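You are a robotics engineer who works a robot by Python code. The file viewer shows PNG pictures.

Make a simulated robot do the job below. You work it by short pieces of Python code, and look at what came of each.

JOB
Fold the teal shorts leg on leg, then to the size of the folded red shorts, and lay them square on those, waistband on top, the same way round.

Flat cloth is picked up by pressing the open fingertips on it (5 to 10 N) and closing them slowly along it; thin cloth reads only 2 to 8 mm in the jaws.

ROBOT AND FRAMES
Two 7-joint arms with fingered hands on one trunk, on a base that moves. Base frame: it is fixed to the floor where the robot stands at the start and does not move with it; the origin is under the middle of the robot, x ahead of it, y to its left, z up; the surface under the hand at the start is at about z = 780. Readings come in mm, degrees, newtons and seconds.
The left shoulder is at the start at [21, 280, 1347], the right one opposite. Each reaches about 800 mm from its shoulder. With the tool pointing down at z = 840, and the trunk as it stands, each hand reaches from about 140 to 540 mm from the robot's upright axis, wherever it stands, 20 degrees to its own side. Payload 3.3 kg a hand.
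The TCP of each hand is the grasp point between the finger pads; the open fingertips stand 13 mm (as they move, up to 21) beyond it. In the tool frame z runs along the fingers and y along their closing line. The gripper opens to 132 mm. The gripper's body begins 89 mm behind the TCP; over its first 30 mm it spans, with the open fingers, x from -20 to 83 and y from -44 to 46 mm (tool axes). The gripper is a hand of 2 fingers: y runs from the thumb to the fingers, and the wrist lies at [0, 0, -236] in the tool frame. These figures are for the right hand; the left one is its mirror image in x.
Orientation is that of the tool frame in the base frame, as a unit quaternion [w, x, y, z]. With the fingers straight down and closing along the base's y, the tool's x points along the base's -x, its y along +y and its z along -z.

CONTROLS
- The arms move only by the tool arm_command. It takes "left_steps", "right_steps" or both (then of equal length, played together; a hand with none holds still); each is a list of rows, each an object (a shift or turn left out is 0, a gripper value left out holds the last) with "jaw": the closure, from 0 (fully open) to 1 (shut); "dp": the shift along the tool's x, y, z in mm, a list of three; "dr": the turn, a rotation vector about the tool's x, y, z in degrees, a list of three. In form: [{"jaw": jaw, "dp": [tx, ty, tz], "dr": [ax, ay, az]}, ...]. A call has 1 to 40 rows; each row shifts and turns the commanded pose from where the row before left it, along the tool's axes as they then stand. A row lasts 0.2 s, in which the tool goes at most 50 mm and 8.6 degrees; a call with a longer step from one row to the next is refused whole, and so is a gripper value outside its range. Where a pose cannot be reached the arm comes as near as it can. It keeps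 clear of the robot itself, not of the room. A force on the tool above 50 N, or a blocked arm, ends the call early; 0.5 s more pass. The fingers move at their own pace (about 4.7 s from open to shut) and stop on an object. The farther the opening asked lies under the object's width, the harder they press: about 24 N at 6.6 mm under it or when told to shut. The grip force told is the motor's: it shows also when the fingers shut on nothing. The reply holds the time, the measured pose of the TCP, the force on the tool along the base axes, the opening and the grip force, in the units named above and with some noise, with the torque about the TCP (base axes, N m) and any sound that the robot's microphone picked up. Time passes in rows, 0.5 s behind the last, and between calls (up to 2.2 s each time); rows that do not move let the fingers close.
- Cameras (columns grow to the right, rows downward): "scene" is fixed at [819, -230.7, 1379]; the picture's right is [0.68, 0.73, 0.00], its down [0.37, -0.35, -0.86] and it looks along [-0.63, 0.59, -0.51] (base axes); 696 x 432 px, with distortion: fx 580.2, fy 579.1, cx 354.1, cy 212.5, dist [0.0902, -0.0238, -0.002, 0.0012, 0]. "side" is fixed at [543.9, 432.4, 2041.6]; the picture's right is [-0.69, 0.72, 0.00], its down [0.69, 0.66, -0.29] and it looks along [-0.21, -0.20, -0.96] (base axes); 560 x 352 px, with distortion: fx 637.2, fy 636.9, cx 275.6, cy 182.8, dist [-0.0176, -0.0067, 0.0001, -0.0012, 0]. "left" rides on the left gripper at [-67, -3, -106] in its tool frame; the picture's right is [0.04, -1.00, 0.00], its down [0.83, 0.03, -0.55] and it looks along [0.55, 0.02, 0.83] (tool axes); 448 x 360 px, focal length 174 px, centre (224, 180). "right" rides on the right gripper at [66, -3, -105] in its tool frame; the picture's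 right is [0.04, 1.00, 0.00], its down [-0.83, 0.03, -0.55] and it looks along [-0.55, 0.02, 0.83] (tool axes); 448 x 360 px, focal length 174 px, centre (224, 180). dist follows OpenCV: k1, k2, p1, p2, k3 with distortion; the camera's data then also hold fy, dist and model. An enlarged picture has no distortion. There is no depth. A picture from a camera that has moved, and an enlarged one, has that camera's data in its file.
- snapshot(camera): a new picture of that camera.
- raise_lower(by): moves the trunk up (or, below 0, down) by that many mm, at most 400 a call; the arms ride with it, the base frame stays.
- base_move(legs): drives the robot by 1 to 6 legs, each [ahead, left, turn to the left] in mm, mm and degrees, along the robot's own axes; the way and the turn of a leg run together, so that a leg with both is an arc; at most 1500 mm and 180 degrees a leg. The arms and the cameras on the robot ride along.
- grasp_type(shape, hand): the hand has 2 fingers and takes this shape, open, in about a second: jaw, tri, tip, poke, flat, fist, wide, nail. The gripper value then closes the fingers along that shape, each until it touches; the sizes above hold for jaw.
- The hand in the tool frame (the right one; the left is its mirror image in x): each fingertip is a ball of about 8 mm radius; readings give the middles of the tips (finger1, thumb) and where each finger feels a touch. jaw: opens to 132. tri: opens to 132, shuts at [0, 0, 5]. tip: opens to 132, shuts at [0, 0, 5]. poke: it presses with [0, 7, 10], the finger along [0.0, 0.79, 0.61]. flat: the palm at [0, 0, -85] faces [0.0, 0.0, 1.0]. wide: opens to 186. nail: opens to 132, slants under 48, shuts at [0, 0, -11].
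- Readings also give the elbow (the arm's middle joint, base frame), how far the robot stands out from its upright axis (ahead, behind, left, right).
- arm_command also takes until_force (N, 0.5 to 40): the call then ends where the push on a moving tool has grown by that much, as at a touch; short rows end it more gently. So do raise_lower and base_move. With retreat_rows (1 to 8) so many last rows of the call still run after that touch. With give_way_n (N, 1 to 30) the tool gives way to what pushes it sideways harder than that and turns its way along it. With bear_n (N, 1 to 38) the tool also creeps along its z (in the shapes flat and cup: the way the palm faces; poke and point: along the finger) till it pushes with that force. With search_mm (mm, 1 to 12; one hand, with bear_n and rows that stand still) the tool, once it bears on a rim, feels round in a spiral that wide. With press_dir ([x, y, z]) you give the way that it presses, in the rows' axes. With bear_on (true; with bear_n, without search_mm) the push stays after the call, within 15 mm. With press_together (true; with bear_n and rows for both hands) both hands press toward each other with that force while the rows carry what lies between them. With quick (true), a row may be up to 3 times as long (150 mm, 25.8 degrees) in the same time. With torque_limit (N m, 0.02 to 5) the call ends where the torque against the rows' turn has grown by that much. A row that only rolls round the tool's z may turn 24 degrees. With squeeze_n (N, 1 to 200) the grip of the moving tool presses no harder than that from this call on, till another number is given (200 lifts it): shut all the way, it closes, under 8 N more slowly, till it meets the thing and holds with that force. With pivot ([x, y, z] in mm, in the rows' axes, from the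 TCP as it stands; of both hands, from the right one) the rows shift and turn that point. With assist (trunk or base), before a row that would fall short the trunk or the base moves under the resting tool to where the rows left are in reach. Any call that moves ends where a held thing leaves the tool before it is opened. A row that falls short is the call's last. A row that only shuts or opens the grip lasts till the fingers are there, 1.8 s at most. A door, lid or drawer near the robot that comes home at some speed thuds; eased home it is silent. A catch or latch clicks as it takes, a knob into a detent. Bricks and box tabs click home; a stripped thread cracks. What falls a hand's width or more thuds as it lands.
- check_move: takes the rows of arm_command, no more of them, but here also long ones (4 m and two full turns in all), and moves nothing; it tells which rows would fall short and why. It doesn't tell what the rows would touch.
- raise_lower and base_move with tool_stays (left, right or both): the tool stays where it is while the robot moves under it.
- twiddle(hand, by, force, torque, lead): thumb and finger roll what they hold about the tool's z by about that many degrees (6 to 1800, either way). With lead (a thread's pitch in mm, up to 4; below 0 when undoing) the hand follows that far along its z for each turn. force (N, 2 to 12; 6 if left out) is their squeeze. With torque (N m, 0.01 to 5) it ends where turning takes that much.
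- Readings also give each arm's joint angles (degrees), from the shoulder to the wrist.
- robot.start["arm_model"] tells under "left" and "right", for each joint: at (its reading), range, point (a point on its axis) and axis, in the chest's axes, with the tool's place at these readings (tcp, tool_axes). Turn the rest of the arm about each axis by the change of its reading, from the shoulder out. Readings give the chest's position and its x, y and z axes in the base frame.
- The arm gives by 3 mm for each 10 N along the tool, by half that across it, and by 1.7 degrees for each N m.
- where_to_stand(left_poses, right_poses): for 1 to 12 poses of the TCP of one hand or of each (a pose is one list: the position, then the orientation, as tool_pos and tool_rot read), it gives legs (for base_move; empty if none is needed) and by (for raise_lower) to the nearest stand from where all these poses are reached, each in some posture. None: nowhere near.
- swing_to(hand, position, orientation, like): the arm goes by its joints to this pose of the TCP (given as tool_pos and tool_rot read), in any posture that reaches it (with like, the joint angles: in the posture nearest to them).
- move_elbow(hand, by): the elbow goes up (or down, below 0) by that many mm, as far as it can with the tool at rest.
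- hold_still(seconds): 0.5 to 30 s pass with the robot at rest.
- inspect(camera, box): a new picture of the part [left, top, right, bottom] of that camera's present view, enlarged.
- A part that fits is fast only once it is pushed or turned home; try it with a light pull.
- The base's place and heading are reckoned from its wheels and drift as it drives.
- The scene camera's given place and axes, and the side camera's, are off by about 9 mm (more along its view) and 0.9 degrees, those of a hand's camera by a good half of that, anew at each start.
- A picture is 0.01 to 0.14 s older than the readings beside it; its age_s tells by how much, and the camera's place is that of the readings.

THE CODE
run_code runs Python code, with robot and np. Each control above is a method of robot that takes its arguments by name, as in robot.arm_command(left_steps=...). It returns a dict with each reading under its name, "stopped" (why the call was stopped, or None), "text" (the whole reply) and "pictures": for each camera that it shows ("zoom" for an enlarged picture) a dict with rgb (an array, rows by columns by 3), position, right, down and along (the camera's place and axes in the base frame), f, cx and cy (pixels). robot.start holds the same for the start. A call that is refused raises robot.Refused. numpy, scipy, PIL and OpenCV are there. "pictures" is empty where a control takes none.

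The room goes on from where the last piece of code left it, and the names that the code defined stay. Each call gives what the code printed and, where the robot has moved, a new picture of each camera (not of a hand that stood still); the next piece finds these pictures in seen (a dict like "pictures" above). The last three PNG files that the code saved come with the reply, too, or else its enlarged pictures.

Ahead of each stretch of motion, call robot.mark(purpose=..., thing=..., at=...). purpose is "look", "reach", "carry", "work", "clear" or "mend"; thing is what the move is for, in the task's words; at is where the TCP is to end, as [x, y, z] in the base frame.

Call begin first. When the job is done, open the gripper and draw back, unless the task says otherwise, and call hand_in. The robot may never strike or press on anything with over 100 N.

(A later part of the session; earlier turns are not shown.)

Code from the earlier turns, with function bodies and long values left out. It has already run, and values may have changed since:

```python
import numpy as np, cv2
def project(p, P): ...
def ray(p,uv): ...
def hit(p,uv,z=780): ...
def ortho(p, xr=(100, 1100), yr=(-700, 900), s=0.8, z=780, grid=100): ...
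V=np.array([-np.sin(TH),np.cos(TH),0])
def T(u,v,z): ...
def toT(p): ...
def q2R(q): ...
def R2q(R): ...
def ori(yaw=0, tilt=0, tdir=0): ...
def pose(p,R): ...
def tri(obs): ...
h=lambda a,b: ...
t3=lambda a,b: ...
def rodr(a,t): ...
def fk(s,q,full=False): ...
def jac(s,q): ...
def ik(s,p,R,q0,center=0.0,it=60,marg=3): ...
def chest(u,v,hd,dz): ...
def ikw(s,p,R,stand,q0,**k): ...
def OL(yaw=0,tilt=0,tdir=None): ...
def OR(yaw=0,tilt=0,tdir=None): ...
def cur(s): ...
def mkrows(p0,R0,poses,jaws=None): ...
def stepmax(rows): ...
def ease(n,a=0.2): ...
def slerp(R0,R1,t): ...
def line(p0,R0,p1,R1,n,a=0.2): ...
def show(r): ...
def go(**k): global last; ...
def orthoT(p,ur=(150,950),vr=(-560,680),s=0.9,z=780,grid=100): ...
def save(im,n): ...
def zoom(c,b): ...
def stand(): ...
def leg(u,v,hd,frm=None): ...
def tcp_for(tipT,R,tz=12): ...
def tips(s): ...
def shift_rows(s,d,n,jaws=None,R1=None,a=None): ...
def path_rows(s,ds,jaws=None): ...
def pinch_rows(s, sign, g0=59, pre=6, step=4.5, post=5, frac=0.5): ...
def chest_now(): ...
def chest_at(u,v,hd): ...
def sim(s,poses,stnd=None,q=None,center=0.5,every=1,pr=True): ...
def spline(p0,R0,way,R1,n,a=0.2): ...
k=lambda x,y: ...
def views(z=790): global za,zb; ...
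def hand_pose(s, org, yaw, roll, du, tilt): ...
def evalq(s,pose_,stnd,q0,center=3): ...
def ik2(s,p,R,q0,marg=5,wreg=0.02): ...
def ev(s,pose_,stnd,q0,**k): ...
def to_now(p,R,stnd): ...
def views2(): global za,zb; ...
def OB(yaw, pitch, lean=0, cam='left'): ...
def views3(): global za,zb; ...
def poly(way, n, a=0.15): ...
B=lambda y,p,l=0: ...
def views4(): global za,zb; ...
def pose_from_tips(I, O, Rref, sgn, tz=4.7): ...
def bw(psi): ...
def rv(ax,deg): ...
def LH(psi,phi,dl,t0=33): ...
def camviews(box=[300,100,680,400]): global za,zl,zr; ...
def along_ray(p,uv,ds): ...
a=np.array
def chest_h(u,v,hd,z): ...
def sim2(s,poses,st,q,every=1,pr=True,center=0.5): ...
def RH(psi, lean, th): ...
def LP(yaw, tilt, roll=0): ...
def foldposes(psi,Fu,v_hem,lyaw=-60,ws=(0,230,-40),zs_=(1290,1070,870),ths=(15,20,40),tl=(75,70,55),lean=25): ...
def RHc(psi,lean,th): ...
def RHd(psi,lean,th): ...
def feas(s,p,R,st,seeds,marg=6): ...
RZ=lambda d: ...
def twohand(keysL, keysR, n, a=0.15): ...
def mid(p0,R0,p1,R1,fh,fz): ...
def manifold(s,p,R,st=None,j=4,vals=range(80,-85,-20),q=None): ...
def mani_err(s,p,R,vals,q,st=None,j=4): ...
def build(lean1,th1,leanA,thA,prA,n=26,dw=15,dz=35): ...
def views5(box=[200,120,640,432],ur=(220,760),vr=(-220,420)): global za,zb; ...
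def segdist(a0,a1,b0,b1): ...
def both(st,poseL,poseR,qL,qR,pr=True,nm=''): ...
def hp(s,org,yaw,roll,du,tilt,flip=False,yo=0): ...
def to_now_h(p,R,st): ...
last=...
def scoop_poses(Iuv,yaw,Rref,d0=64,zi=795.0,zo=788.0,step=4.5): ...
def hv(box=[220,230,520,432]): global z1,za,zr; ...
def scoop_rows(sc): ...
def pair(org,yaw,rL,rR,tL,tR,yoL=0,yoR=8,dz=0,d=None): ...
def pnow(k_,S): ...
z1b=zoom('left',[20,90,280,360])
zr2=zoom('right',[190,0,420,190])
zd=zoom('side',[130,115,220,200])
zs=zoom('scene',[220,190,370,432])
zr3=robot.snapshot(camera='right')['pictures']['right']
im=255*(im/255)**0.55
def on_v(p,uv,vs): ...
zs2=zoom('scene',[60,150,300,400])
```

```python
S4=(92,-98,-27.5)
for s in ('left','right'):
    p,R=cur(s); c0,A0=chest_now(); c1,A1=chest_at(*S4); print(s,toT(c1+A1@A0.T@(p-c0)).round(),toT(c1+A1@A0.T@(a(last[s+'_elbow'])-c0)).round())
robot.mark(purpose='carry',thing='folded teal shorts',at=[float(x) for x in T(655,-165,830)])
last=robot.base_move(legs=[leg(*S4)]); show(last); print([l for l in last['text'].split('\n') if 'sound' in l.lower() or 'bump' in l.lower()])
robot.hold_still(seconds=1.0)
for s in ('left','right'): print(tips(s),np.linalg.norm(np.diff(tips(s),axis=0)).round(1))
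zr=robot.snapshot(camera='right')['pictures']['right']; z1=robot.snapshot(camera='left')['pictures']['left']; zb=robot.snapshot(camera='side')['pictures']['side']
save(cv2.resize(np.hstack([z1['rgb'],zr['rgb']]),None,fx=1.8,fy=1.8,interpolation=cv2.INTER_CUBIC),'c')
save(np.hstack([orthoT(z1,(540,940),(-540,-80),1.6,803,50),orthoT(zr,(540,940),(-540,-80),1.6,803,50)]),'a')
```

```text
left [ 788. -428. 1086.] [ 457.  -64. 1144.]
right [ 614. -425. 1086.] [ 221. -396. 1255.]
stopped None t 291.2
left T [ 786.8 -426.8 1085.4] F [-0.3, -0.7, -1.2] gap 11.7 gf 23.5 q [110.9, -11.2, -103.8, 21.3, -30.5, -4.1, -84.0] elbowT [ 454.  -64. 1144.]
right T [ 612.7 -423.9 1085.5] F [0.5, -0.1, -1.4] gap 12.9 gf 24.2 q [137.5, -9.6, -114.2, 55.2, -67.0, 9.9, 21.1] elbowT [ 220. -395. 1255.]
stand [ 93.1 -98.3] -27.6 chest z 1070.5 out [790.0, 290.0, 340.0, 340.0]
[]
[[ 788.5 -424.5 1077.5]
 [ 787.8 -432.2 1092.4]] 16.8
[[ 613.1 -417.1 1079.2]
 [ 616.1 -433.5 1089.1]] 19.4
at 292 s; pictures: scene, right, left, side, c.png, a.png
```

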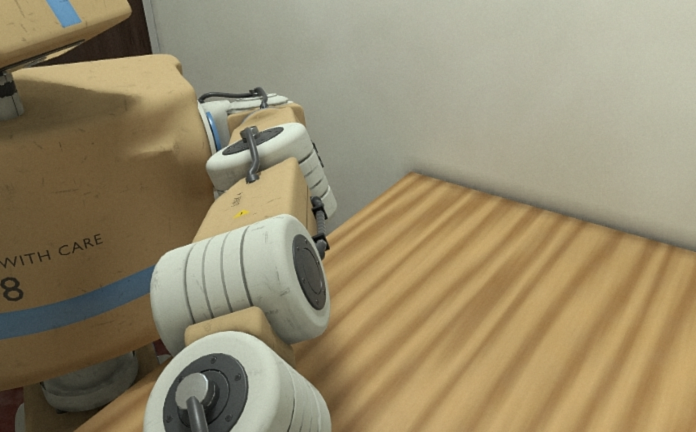

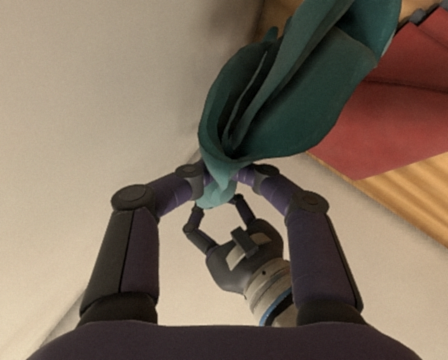

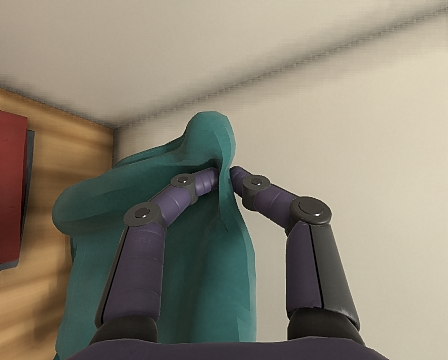

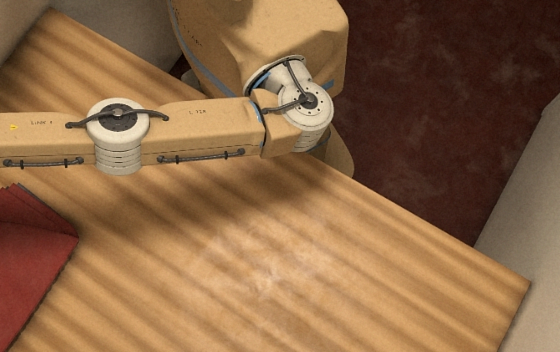

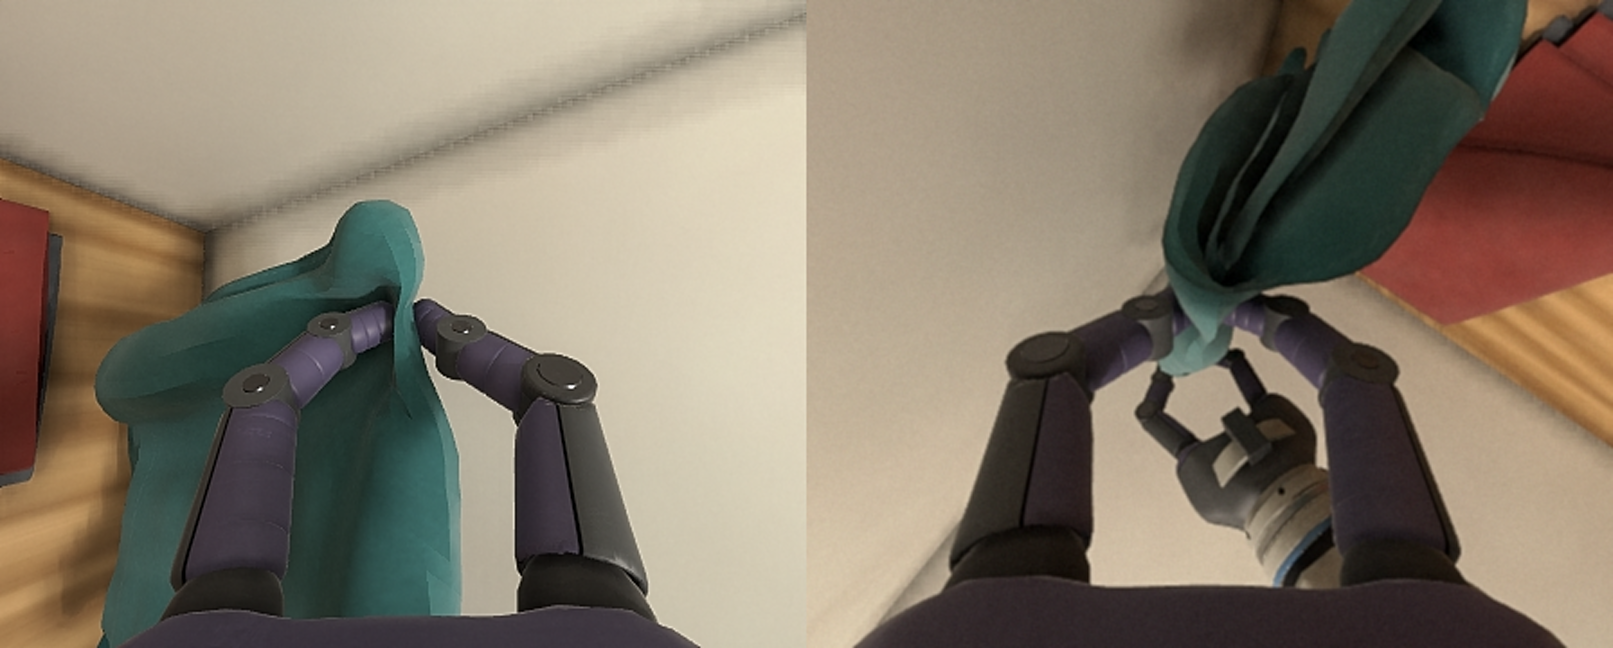

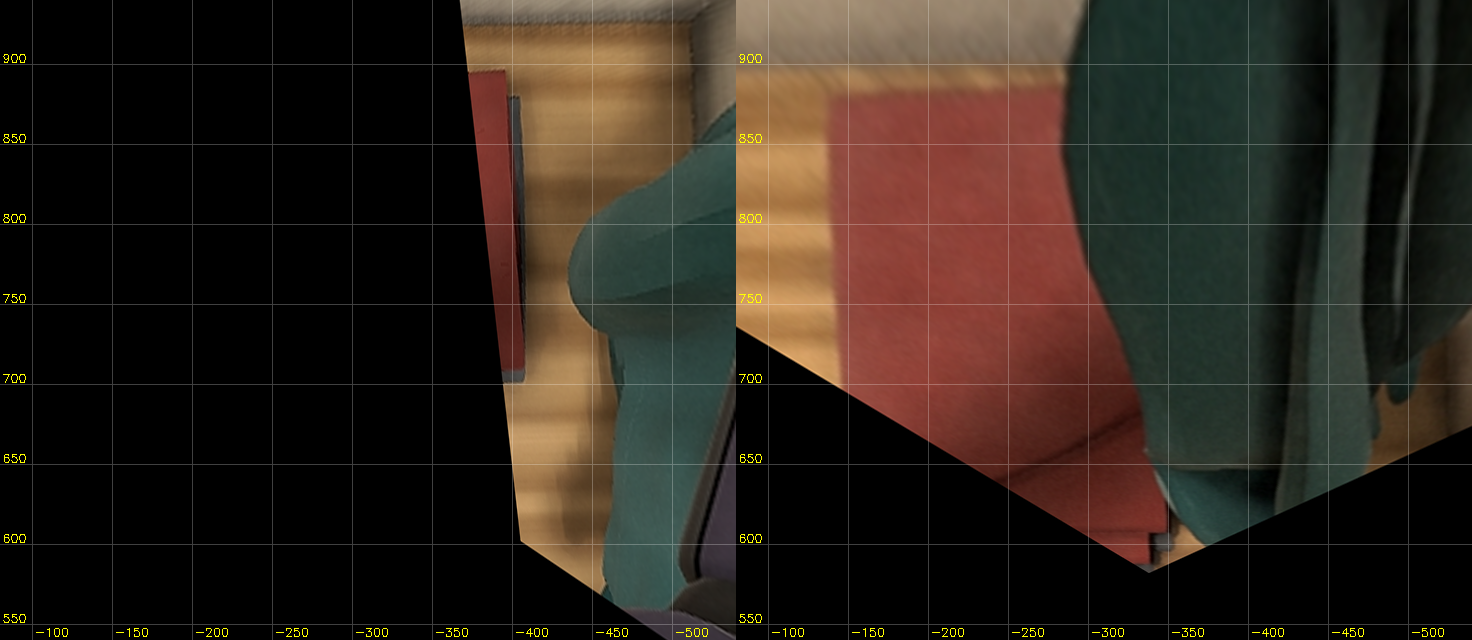

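```python
pl,Rl=cur('left'); pr,Rr=cur('right'); dG=np.linalg.norm((pl-pr)[:2]); print(dG)
def lay_keys(u0=732,rl0=68,tl0=45):
    return [pair((u0,-408,1048),3,rl0,28,tl0,43),pair((u0+3,-388,1022),3,rl0,24,tl0,43),pair((u0+6,-345,1007),3.3,rl0,17,tl0-1,43,0,10),pair((738,-300,968),3.3,rl0-1,11,tl0-2,43,0,12),pair((738,-268,932),3.3,rl0-2,6,tl0-2,43,0,14)]
for args in [(732,68,45),(728,72,46),(734,75,47)]:
    ks=lay_keys(*args)
    PL,PR=twohand([(pl,Rl)]+[k_[0] for k_ in ks],[(pr,Rr)]+[k_[1] for k_ in ks],20)
    rl=mkrows(pl,Rl,PL); rr=mkrows(pr,Rr,PR); print(args,stepmax(rl),stepmax(rr))
    print(robot.check_move(left_steps=rl,right_steps=rr)['text'].split('left fingertips')[0][:400])
sim('left',PL,every=4); sim('right',PR,every=4)
```

```text
174.18338037826692
(732, 68, 45) (np.float64(14.1), np.float64(1.5)) (np.float64(13.7), np.float64(2.2))
every row is in reach

(728, 72, 46) (np.float64(13.9), np.float64(2.4)) (np.float64(13.6), np.float64(2.1))
every row is in reach

(734, 75, 47) (np.float64(14.2), np.float64(3.1)) (np.float64(13.8), np.float64(2.2))
every row is in reach

  left 0 [ 790. -425. 1083.] [ 109.  -12. -104.   17.  -29.   -3.  -85.] err 0 0 elb [ 452.  -72. 1135.] wr [ 627. -269. 1153.]
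  left 4 [ 821. -404. 1049.] [ 102.   -2. -100.   35.  -17.  -21.  -83.] err 0 0 elb [ 492.  -34. 1103.] wr [ 640. -257. 1091.]
  left 8 [ 825. -365. 1014.] [  99.   10. -100.   53.  -12.  -28.  -85.] err 0 0 elb [ 523.   20. 1088.] wr [ 645. -218. 1056.]
  left 12 [ 827. -317.  992.] [ 97.  22. -99.  67.  -9. -31. -88.] err 0 0 elb [ 540.   76. 1077.] wr [ 649. -167. 1036.]
  left 16 [ 825. -280.  951.] [  92.   29. -100.   75.   -3.  -32.  -93.] err 0 0 elb [ 545.  113. 1055.] wr [ 649. -130.  999.]
  left 19 [ 825. -263.  932.] [  89.   32. -100.   77.    0.  -32.  -96.] err 0 0 elb [ 544.  128. 1043.] wr [ 649. -113.  981.]
  right 0 [ 616. -423. 1083.] [ 136.  -11. -115.   51.  -66.   11.   19.] err 0 0 elb [ 227. -394. 1246.] wr [ 459. -349. 1244.]
  right 4 [ 647. -413. 1049.] [ 129.  -12. -113.   45.  -61.    9.   15.] err 0 0 elb [ 245. -398. 1218.] wr [ 484. -360. 1212.]
  right 8 [ 651. -375. 1014.] [ 124.  -12. -107.   46.  -61.    6.   18.] err 0 0 elb [ 255. -402. 1199.] wr [ 490. -345. 1184.]
  right 12 [ 653. -327.  992.] [ 120.  -14. -102.   46.  -60.    5.   20.] err 0 0 elb [ 262. -397. 1185.] wr [ 494. -324. 1167.]
  right 16 [ 651. -290.  951.] [114. -13. -98.  51. -57.   0.  22.] err 0 0 elb [ 271. -406. 1160.] wr [ 494. -309. 1128.]
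  right 19 [ 651. -273.  932.] [111. -13. -97.  51. -55.  -1.  22.] err 0 0 elb [ 275. -407. 1145.] wr [ 496. -303. 1108.]
at 293 s; pictures: scene, side
```

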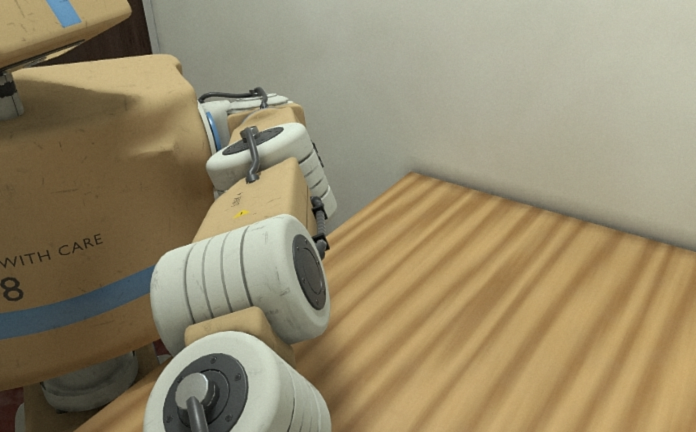

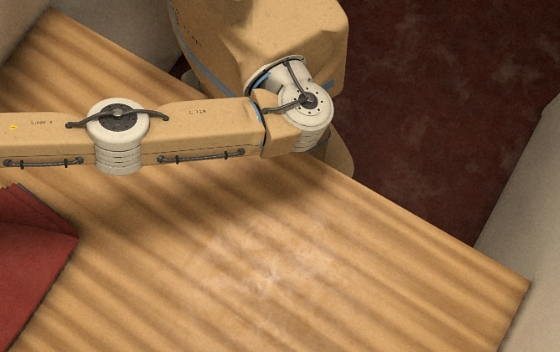

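```python
dG=173
ks=lay_keys(734,70,45)
PL,PR=twohand([(pl,Rl)]+[k_[0] for k_ in ks[:2]],[(pr,Rr)]+[k_[1] for k_ in ks[:2]],10,0.25)
rl=mkrows(pl,Rl,PL); rr=mkrows(pr,Rr,PR)
ck=robot.check_move(left_steps=rl,right_steps=rr)['text']; print(ck[:100])
def pv():
    global zr,z1,zb
    zr=robot.snapshot(camera='right')['pictures']['right']; z1=robot.snapshot(camera='left')['pictures']['left']; zb=zoom('side',[0,120,140,352])
    g=lambda im:(255*(im/255.)**0.75).astype(np.uint8)
    save(cv2.resize(g(z1['rgb']),None,fx=2.3,fy=2.3,interpolation=cv2.INTER_CUBIC),'a')
    save(cv2.resize(g(zr['rgb']),None,fx=2.3,fy=2.3,interpolation=cv2.INTER_CUBIC),'b')
    save(cv2.resize(zb['rgb'],None,fx=2,fy=2,interpolation=cv2.INTER_CUBIC),'c')
if 'every row is in reach' in ck:
    go(left_steps=rl,right_steps=rr); pv()
```

```text
every row is in reach
left fingertips at the last pose, as now bent (base frame): [[883.0, -207.0, 1
stopped None t 295.2
left T [ 822.  -381.5 1021.2] F [0.0, 0.0, -0.5] gap 11.7 gf 24.0 q [104.0, 4.6, -105.3, 46.5, -18.9, -22.0, -79.8] elbowT [ 508.   -1. 1112.]
right T [ 650.7 -392.2 1021.9] F [0.2, -0.1, -1.3] gap 12.6 gf 24.2 q [127.5, -10.2, -112.6, 52.1, -58.5, 6.8, 21.9] elbowT [ 246. -405. 1215.]
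stand [ 93.1 -98.2] -27.6 chest z 1070.6 out [800.0, 290.0, 350.0, 340.0]
at 295 s; pictures: scene, right, left, side, a.png, b.png, c.png
```

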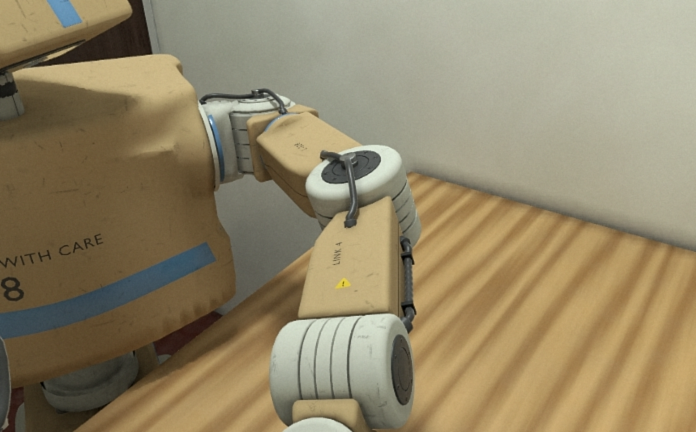

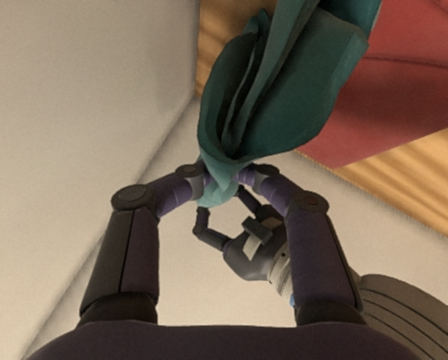

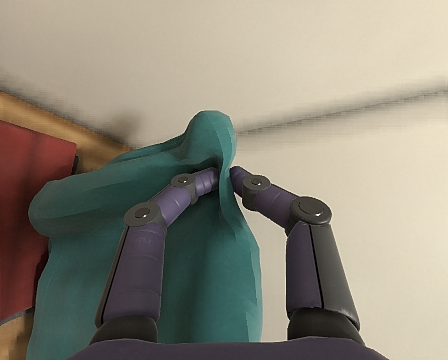

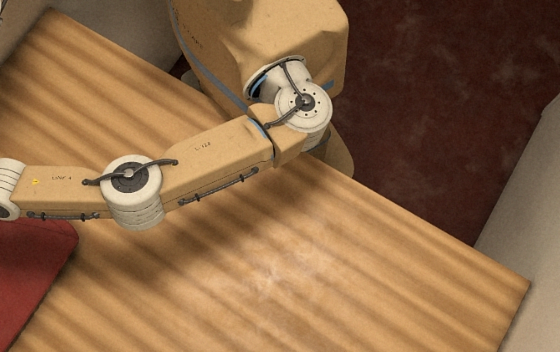

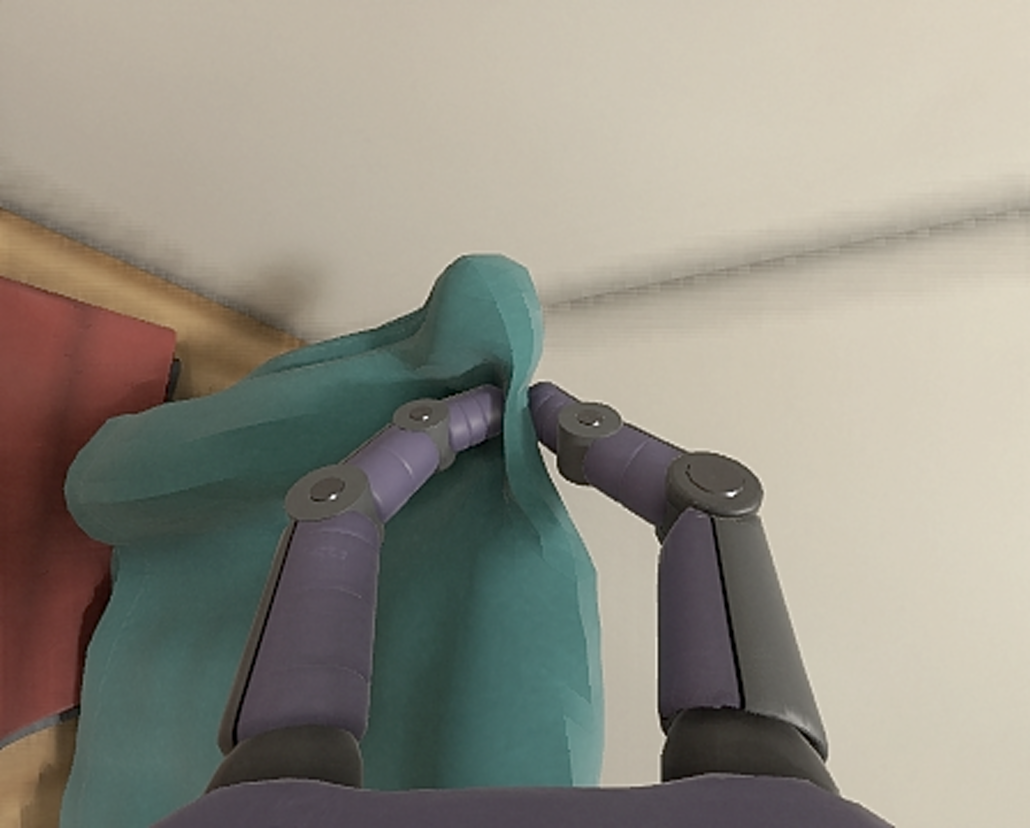

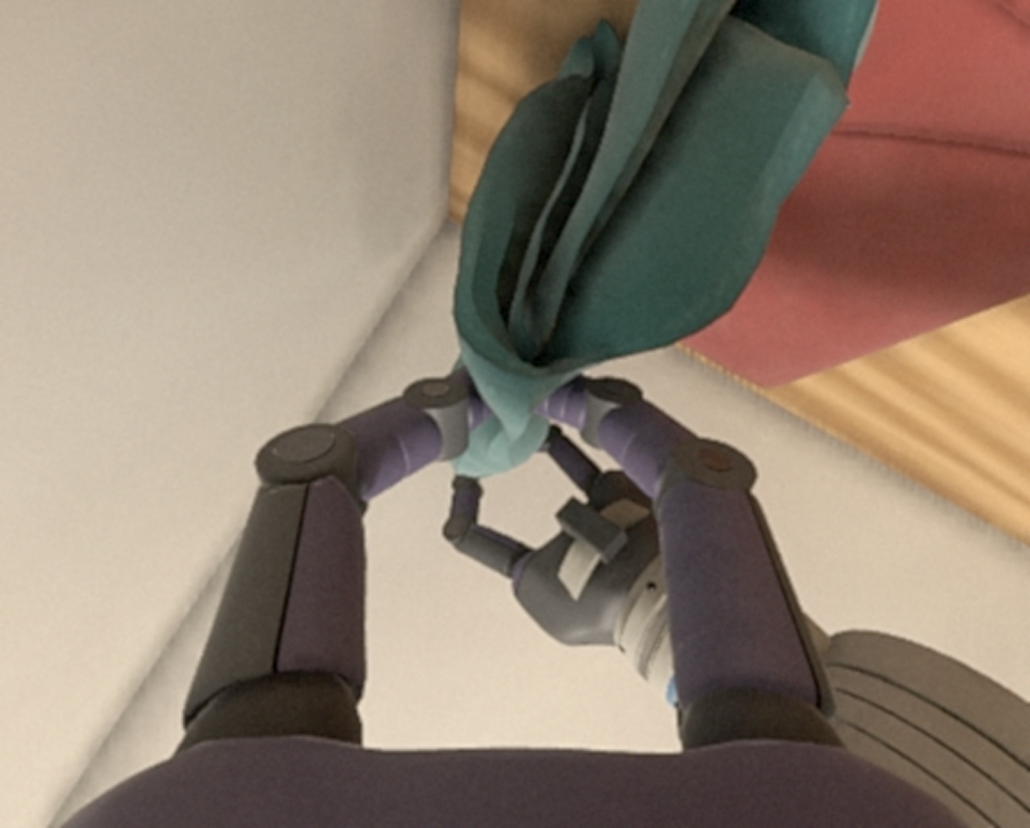

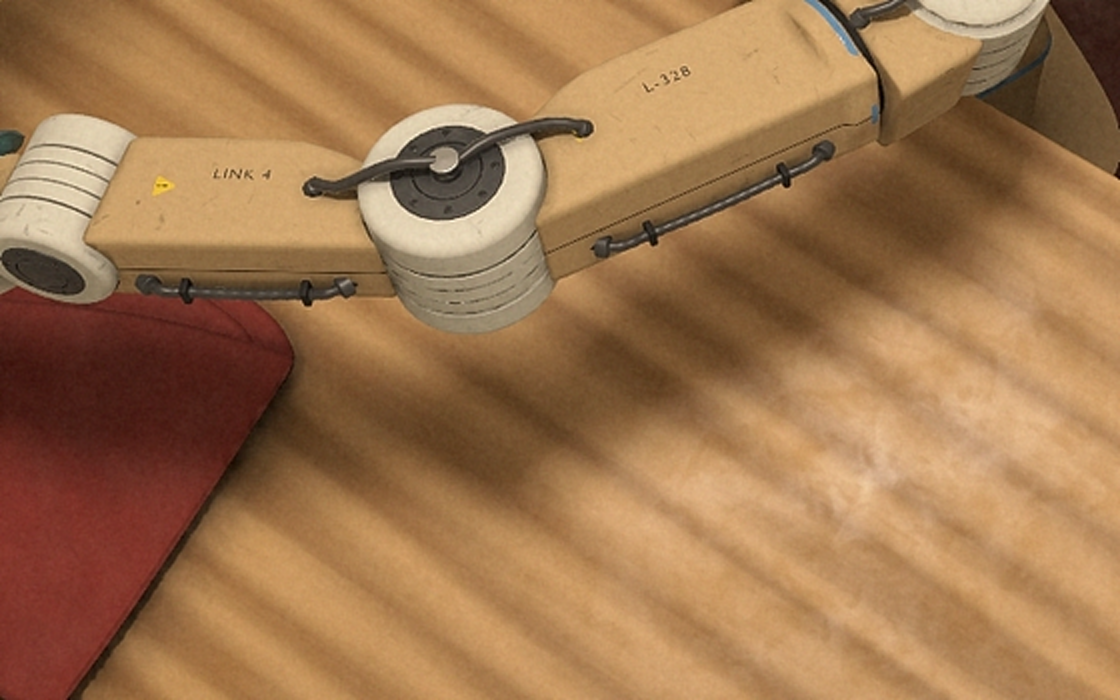

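```python
for uv in [(110,560),(85,680),(65,800),(65,490),(110,425),(260,370)]:
    print(uv,[toT(hit(z1,a(uv)/2.3,z)).round() for z in (803,830,860)])
for uv in [(605,20),(580,45)]:
    print('band',uv,[toT(hit(zr,a(uv)/2.3,z)).round() for z in (783,800)])
zz=zoom('left',[0,150,130,360]); save(cv2.resize((255*(zz['rgb']/255.)**0.65).astype(np.uint8),None,fx=2.4,fy=2.4,interpolation=cv2.INTER_CUBIC),'a')
```

```text
(110, 560) [array([ 770., -390.,  803.]), array([ 772., -378.,  830.]), array([ 774., -364.,  860.])]
(85, 680) [array([ 718., -391.,  803.]), array([ 725., -378.,  830.]), array([ 733., -365.,  860.])]
(65, 800) [array([ 671., -393.,  803.]), array([ 683., -381.,  830.]), array([ 696., -367.,  860.])]
(65, 490) [array([ 803., -368.,  803.]), array([ 801., -358.,  830.]), array([ 800., -347.,  860.])]
(110, 425) [array([ 836., -378.,  803.]), array([ 831., -367.,  830.]), array([ 825., -354.,  860.])]
(260, 370) [array([ 890., -450.,  803.]), array([ 880., -431.,  830.]), array([ 868., -411.,  860.])]
band (605, 20) [array([ 694., -441.,  783.]), array([ 684., -438.,  800.])]
band (580, 45) [array([ 711., -450.,  783.]), array([ 700., -447.,  800.])]
at 296 s; pictures: a.png
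```

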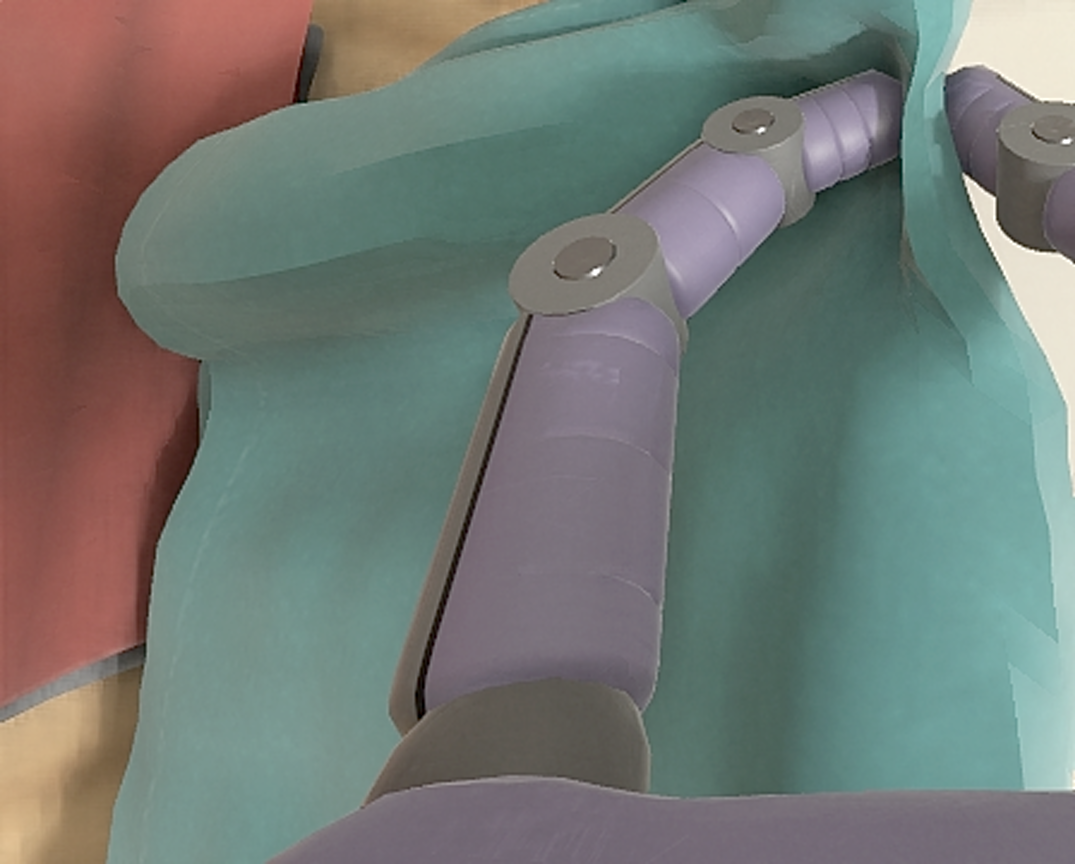

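```python
pl,Rl=cur('left'); pr,Rr=cur('right')
ks=[pair((738,-367,1002),3.2,70,21,45,43,0,8),pair((739,-325,989),3.3,69,15,44,43,0,10),pair((739,-292,962),3.3,68,10,43,43,0,12),pair((739,-268,934),3.3,67,6,43,43,0,14)]
PL,PR=twohand([(pl,Rl)]+[k_[0] for k_ in ks],[(pr,Rr)]+[k_[1] for k_ in ks],13,0.2)
rl=mkrows(pl,Rl,PL); rr=mkrows(pr,Rr,PR); print(stepmax(rl))
ck=robot.check_move(left_steps=rl,right_steps=rr)['text']; print(ck[:100])
if 'every row is in reach' in ck:
    go(left_steps=rl,right_steps=rr); pv()
```

```text
(np.float64(13.9), np.float64(0.5))
every row is in reach
left fingertips at the last pose, as now bent (base frame): [[862.0, -90.0, 92
stopped None t 299.8
left T [ 825.4 -262.7  934.7] F [-0.3, -0.3, -0.4] gap 11.7 gf 24.4 q [100.7, 29.9, -112.0, 77.4, -7.7, -28.9, -85.2] elbowT [ 545.  122. 1089.]
right T [ 652.2 -272.5  934.4] F [-0.1, 0.3, -0.9] gap 12.3 gf 24.4 q [114.9, -11.9, -103.9, 55.5, -50.4, 3.5, 28.7] elbowT [ 270. -407. 1162.]
stand [ 93.1 -98.2] -27.6 chest z 1070.6 out [740.0, 290.0, 480.0, 340.0]
at 300 s; pictures: scene, right, left, side, a.png, b.png, c.png
```

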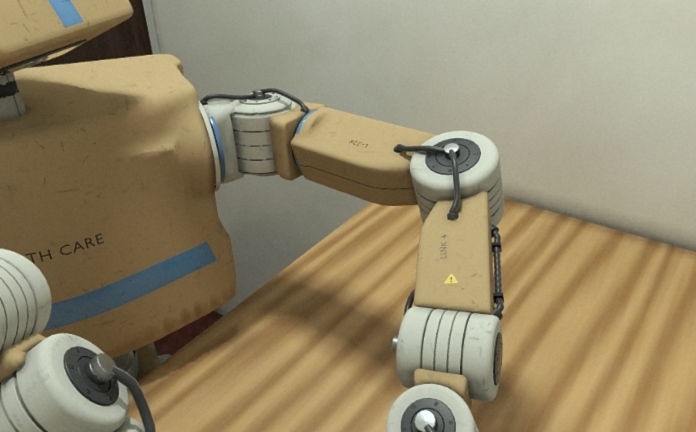

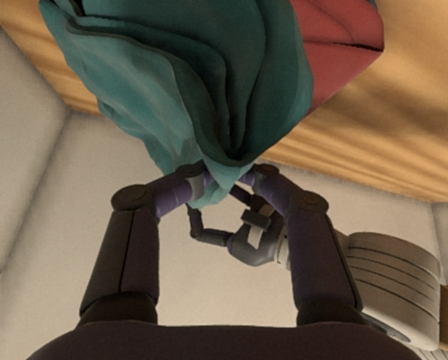

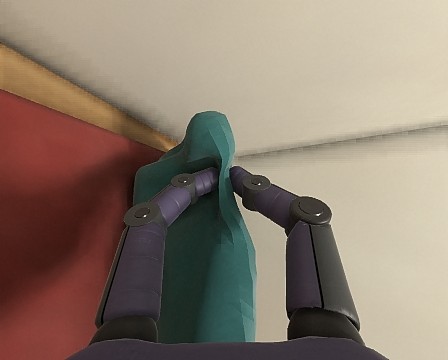

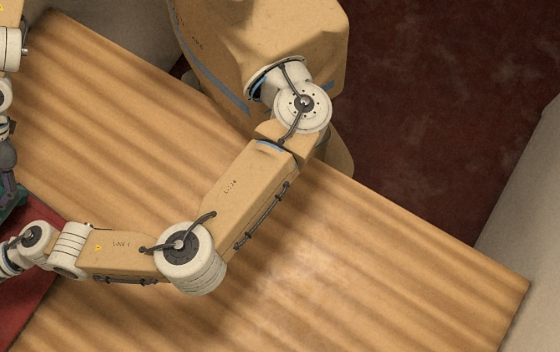

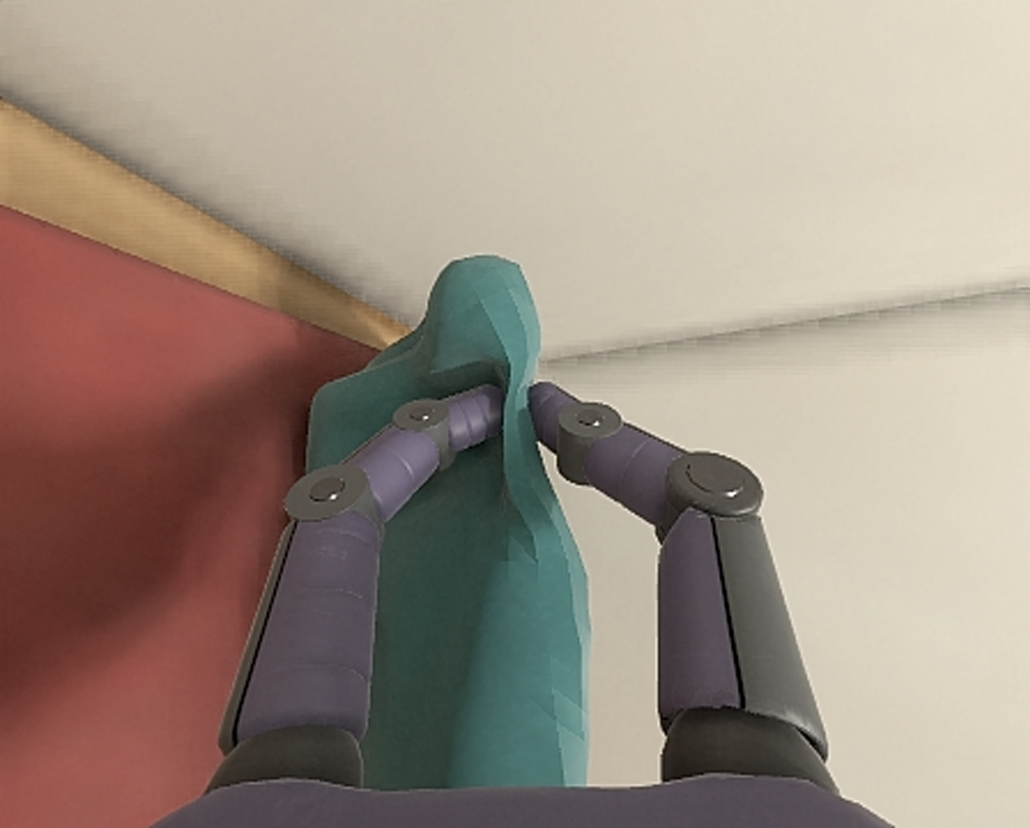

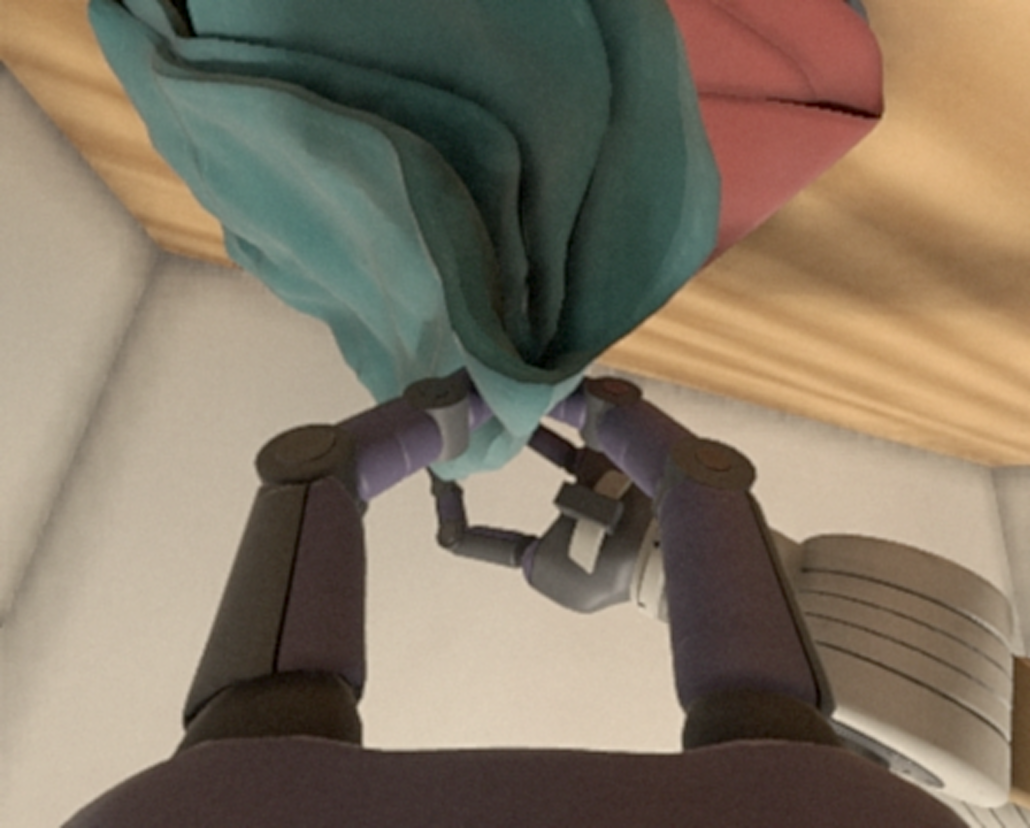

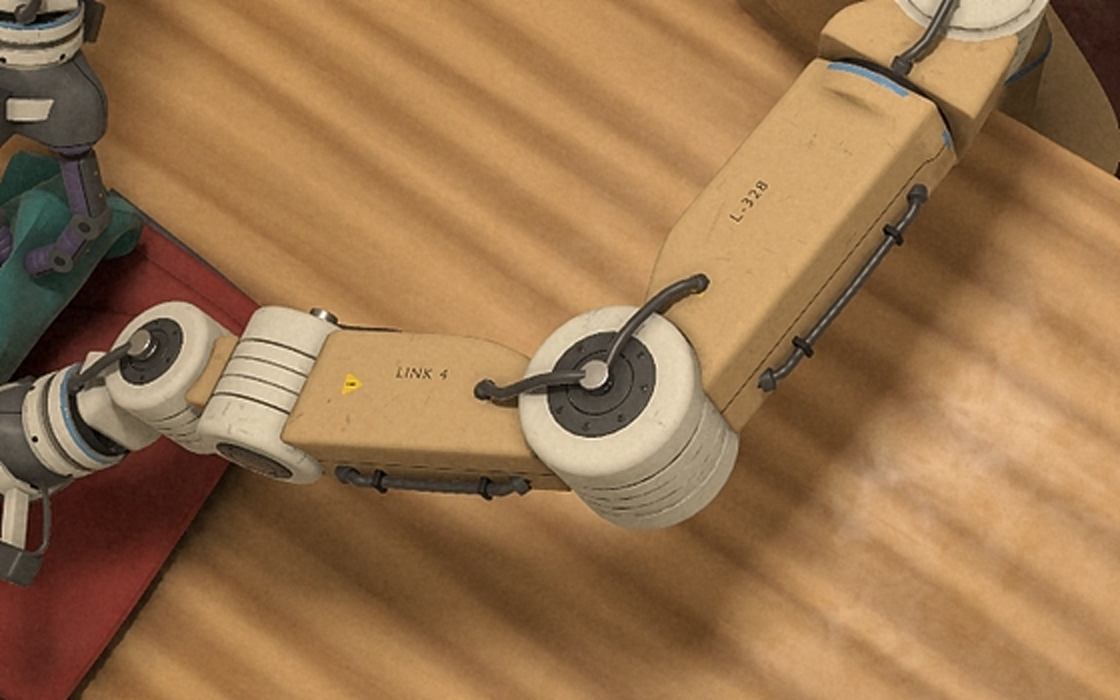

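```python
for uv in [(95,5),(153,68),(225,245),(390,400)]:
    print('band',uv,[toT(hit(zr,a(uv)/2.3,z)).round() for z in (790,805,820)])
print('red near-left top corner',[toT(hit(zr,a([882,117])/2.3,z)).round() for z in (797,803)])
pl,Rl=cur('left'); pr,Rr=cur('right')
for rR,yo,tR in [(5,15,43),(0,20,43),(-8,20,45),(-15,20,45)]:
    ks=[pair((739,-215,880),3.3,62,(6+rR)/2,42,tR,0,(14+yo)/2),pair((739,-160,830),3.3,52,rR,42,tR,0,yo)]
    PL,PR=twohand([(pl,Rl)]+[k_[0] for k_ in ks],[(pr,Rr)]+[k_[1] for k_ in ks],12,0.2)
    rl=mkrows(pl,Rl,PL); rr=mkrows(pr,Rr,PR)
    print(rR,yo,robot.check_move(left_steps=rl,right_steps=rr)['text'].split('left fingertips')[0][:330])
    sim('right',PR,every=11)
sim('left',PL,every=11)
```

```text
band (95, 5) [array([ 709., -454.,  790.]), array([ 694., -442.,  805.]), array([ 680., -430.,  820.])]
band (153, 68) [array([ 729., -443.,  790.]), array([ 713., -432.,  805.]), array([ 697., -421.,  820.])]
band (225, 245) [array([ 873., -457.,  790.]), array([ 845., -444.,  805.]), array([ 817., -432.,  820.])]
band (390, 400) [array([1252., -316.,  790.]), array([1192., -316.,  805.]), array([1133., -315.,  820.])]
red near-left top corner [array([ 612., -149.,  797.]), array([ 609., -155.,  803.])]
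5 15 right hand would fall short: row 7, 8, 9, 10, 11, 12 (row 7: the arm would meet the robot's body; short by 14.0 mm and 0.0 degrees; no clear posture reaches the last pose from here; it does with the base 71.0 mm ahead and 71.0 to the left; it does with the tool turned by [12.0, -5.0, 8.0] degrees about the base axes; with assist
  right 0 [ 652. -269.  931.] [ 114.  -14. -104.   52.  -50.    4.   27.] err 0 0 elb [ 273. -400. 1155.] wr [ 498. -299. 1107.]
  right 11 [ 653. -165.  830.] [ 60. -19. -30.  39. -78. -60. -37.] err 219 32 elb [ 255. -377.  935.] wr [ 463. -294.  910.]
0 20 right hand would fall short: row 9, 10, 11, 12 (row 9: the arm would meet the robot's body; short by 11.0 mm and 1.0 degrees; no clear posture reaches the last pose from here; it does with the base 71.0 mm ahead and 71.0 to the left; it does with the tool turned by [12.0, -4.0, 7.0] degrees about the base axes; with assist the r
  right 0 [ 652. -269.  931.] [ 114.  -14. -104.   53.  -50.    4.   27.] err 0 0 elb [ 273. -401. 1155.] wr [ 498. -300. 1107.]
  right 11 [ 653. -165.  830.] [ 84. -20. -72.  41. -53. -24.  -7.] err 33 3 elb [ 285. -374. 1030.] wr [ 499. -250.  995.]
-8 20 every row is in reach

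  right 0 [ 652. -269.  931.] [ 113.  -13. -104.   53.  -50.    4.   27.] err 0 0 elb [ 273. -403. 1154.] wr [ 498. -301. 1107.]
  right 11 [ 653. -165.  830.] [ 92. -18. -97.  49. -36.  -5.  18.] err 0 0 elb [ 287. -386. 1056.] wr [ 500. -254.  987.]
-15 20 every row is in reach

  right 0 [ 652. -269.  931.] [ 113.  -13. -104.   53.  -50.    4.   27.] err 0 0 elb [ 273. -404. 1154.] wr [ 498. -302. 1106.]
  right 11 [ 653. -165.  830.] [ 89. -14. -95.  50. -32.  -2.  18.] err 0 0 elb [ 284. -404. 1043.] wr [ 501. -272.  977.]
  left 0 [ 825. -259.  931.] [  99.   30. -111.   76.   -7.  -28.  -87.] err 0 0 elb [ 546.  122. 1083.] wr [ 655. -110. 1000.]
  left 11 [ 825. -155.  830.] [  90.   44. -107.   83.  -10.  -26. -104.] err 0 0 elb [ 539.  191. 1044.] wr [660. -26. 938.]
at 300 s; pictures: scene, side
```

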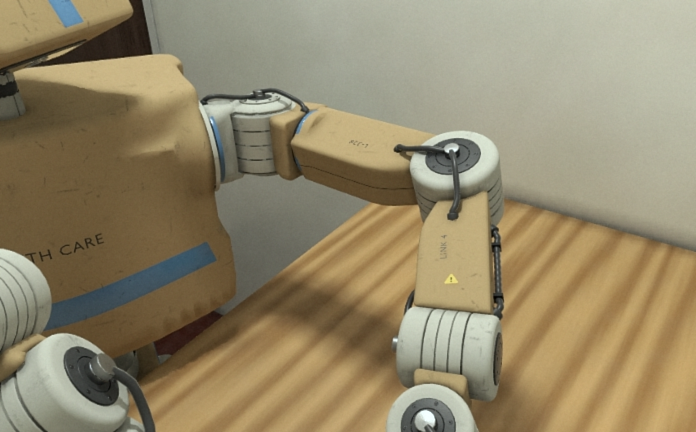

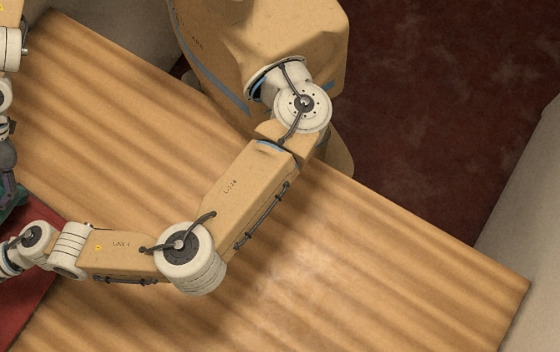

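```python
last=robot.base_move(legs=[leg(90,-15,-25)],tool_stays='both'); show(last)
pl,Rl=cur('left'); pr,Rr=cur('right'); print(np.linalg.norm(pl-pr))
for rR,yo,tR in [(15,10,43),(10,12,43),(5,15,43)]:
    ks=[pair((739,-215,882),3.3,62,(6+rR)/2,42,tR,0,(14+yo)/2),pair((739,-160,830),3.3,52,rR,42,tR,0,yo)]
    PL,PR=twohand([(pl,Rl)]+[k_[0] for k_ in ks],[(pr,Rr)]+[k_[1] for k_ in ks],12,0.2)
    rl=mkrows(pl,Rl,PL); rr=mkrows(pr,Rr,PR)
    print(rR,yo,robot.check_move(left_steps=rl,right_steps=rr)['text'].split('left fingertips')[0][:200])
pv()
print('red near-left top corner in right cam',project(zr,T(609,-152,800))*2.3)
```

```text
stopped None t 302.9
left T [ 825.3 -266.5  934.7] F [-0.3, -0.3, -0.1] gap 11.4 gf 24.6 q [95.9, 6.1, -108.4, 46.4, -10.7, -19.0, -84.9] elbowT [ 507.  105. 1068.]
right T [ 652.  -275.8  934.6] F [0.1, 0.1, -0.9] gap 12.3 gf 24.5 q [115.2, 2.7, -106.8, 62.8, -47.7, 5.3, 24.3] elbowT [ 259. -388. 1166.]
stand [ 91.5 -16.4] -25.1 chest z 1069.9 out [790.0, 300.0, 360.0, 340.0]
173.56964020242708
15 10 every row is in reach

10 12 every row is in reach

5 15 every row is in reach

red near-left top corner in right cam [891.30254923 117.40538909]
at 303 s; pictures: scene, right, left, side, a.png, b.png, c.png
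```

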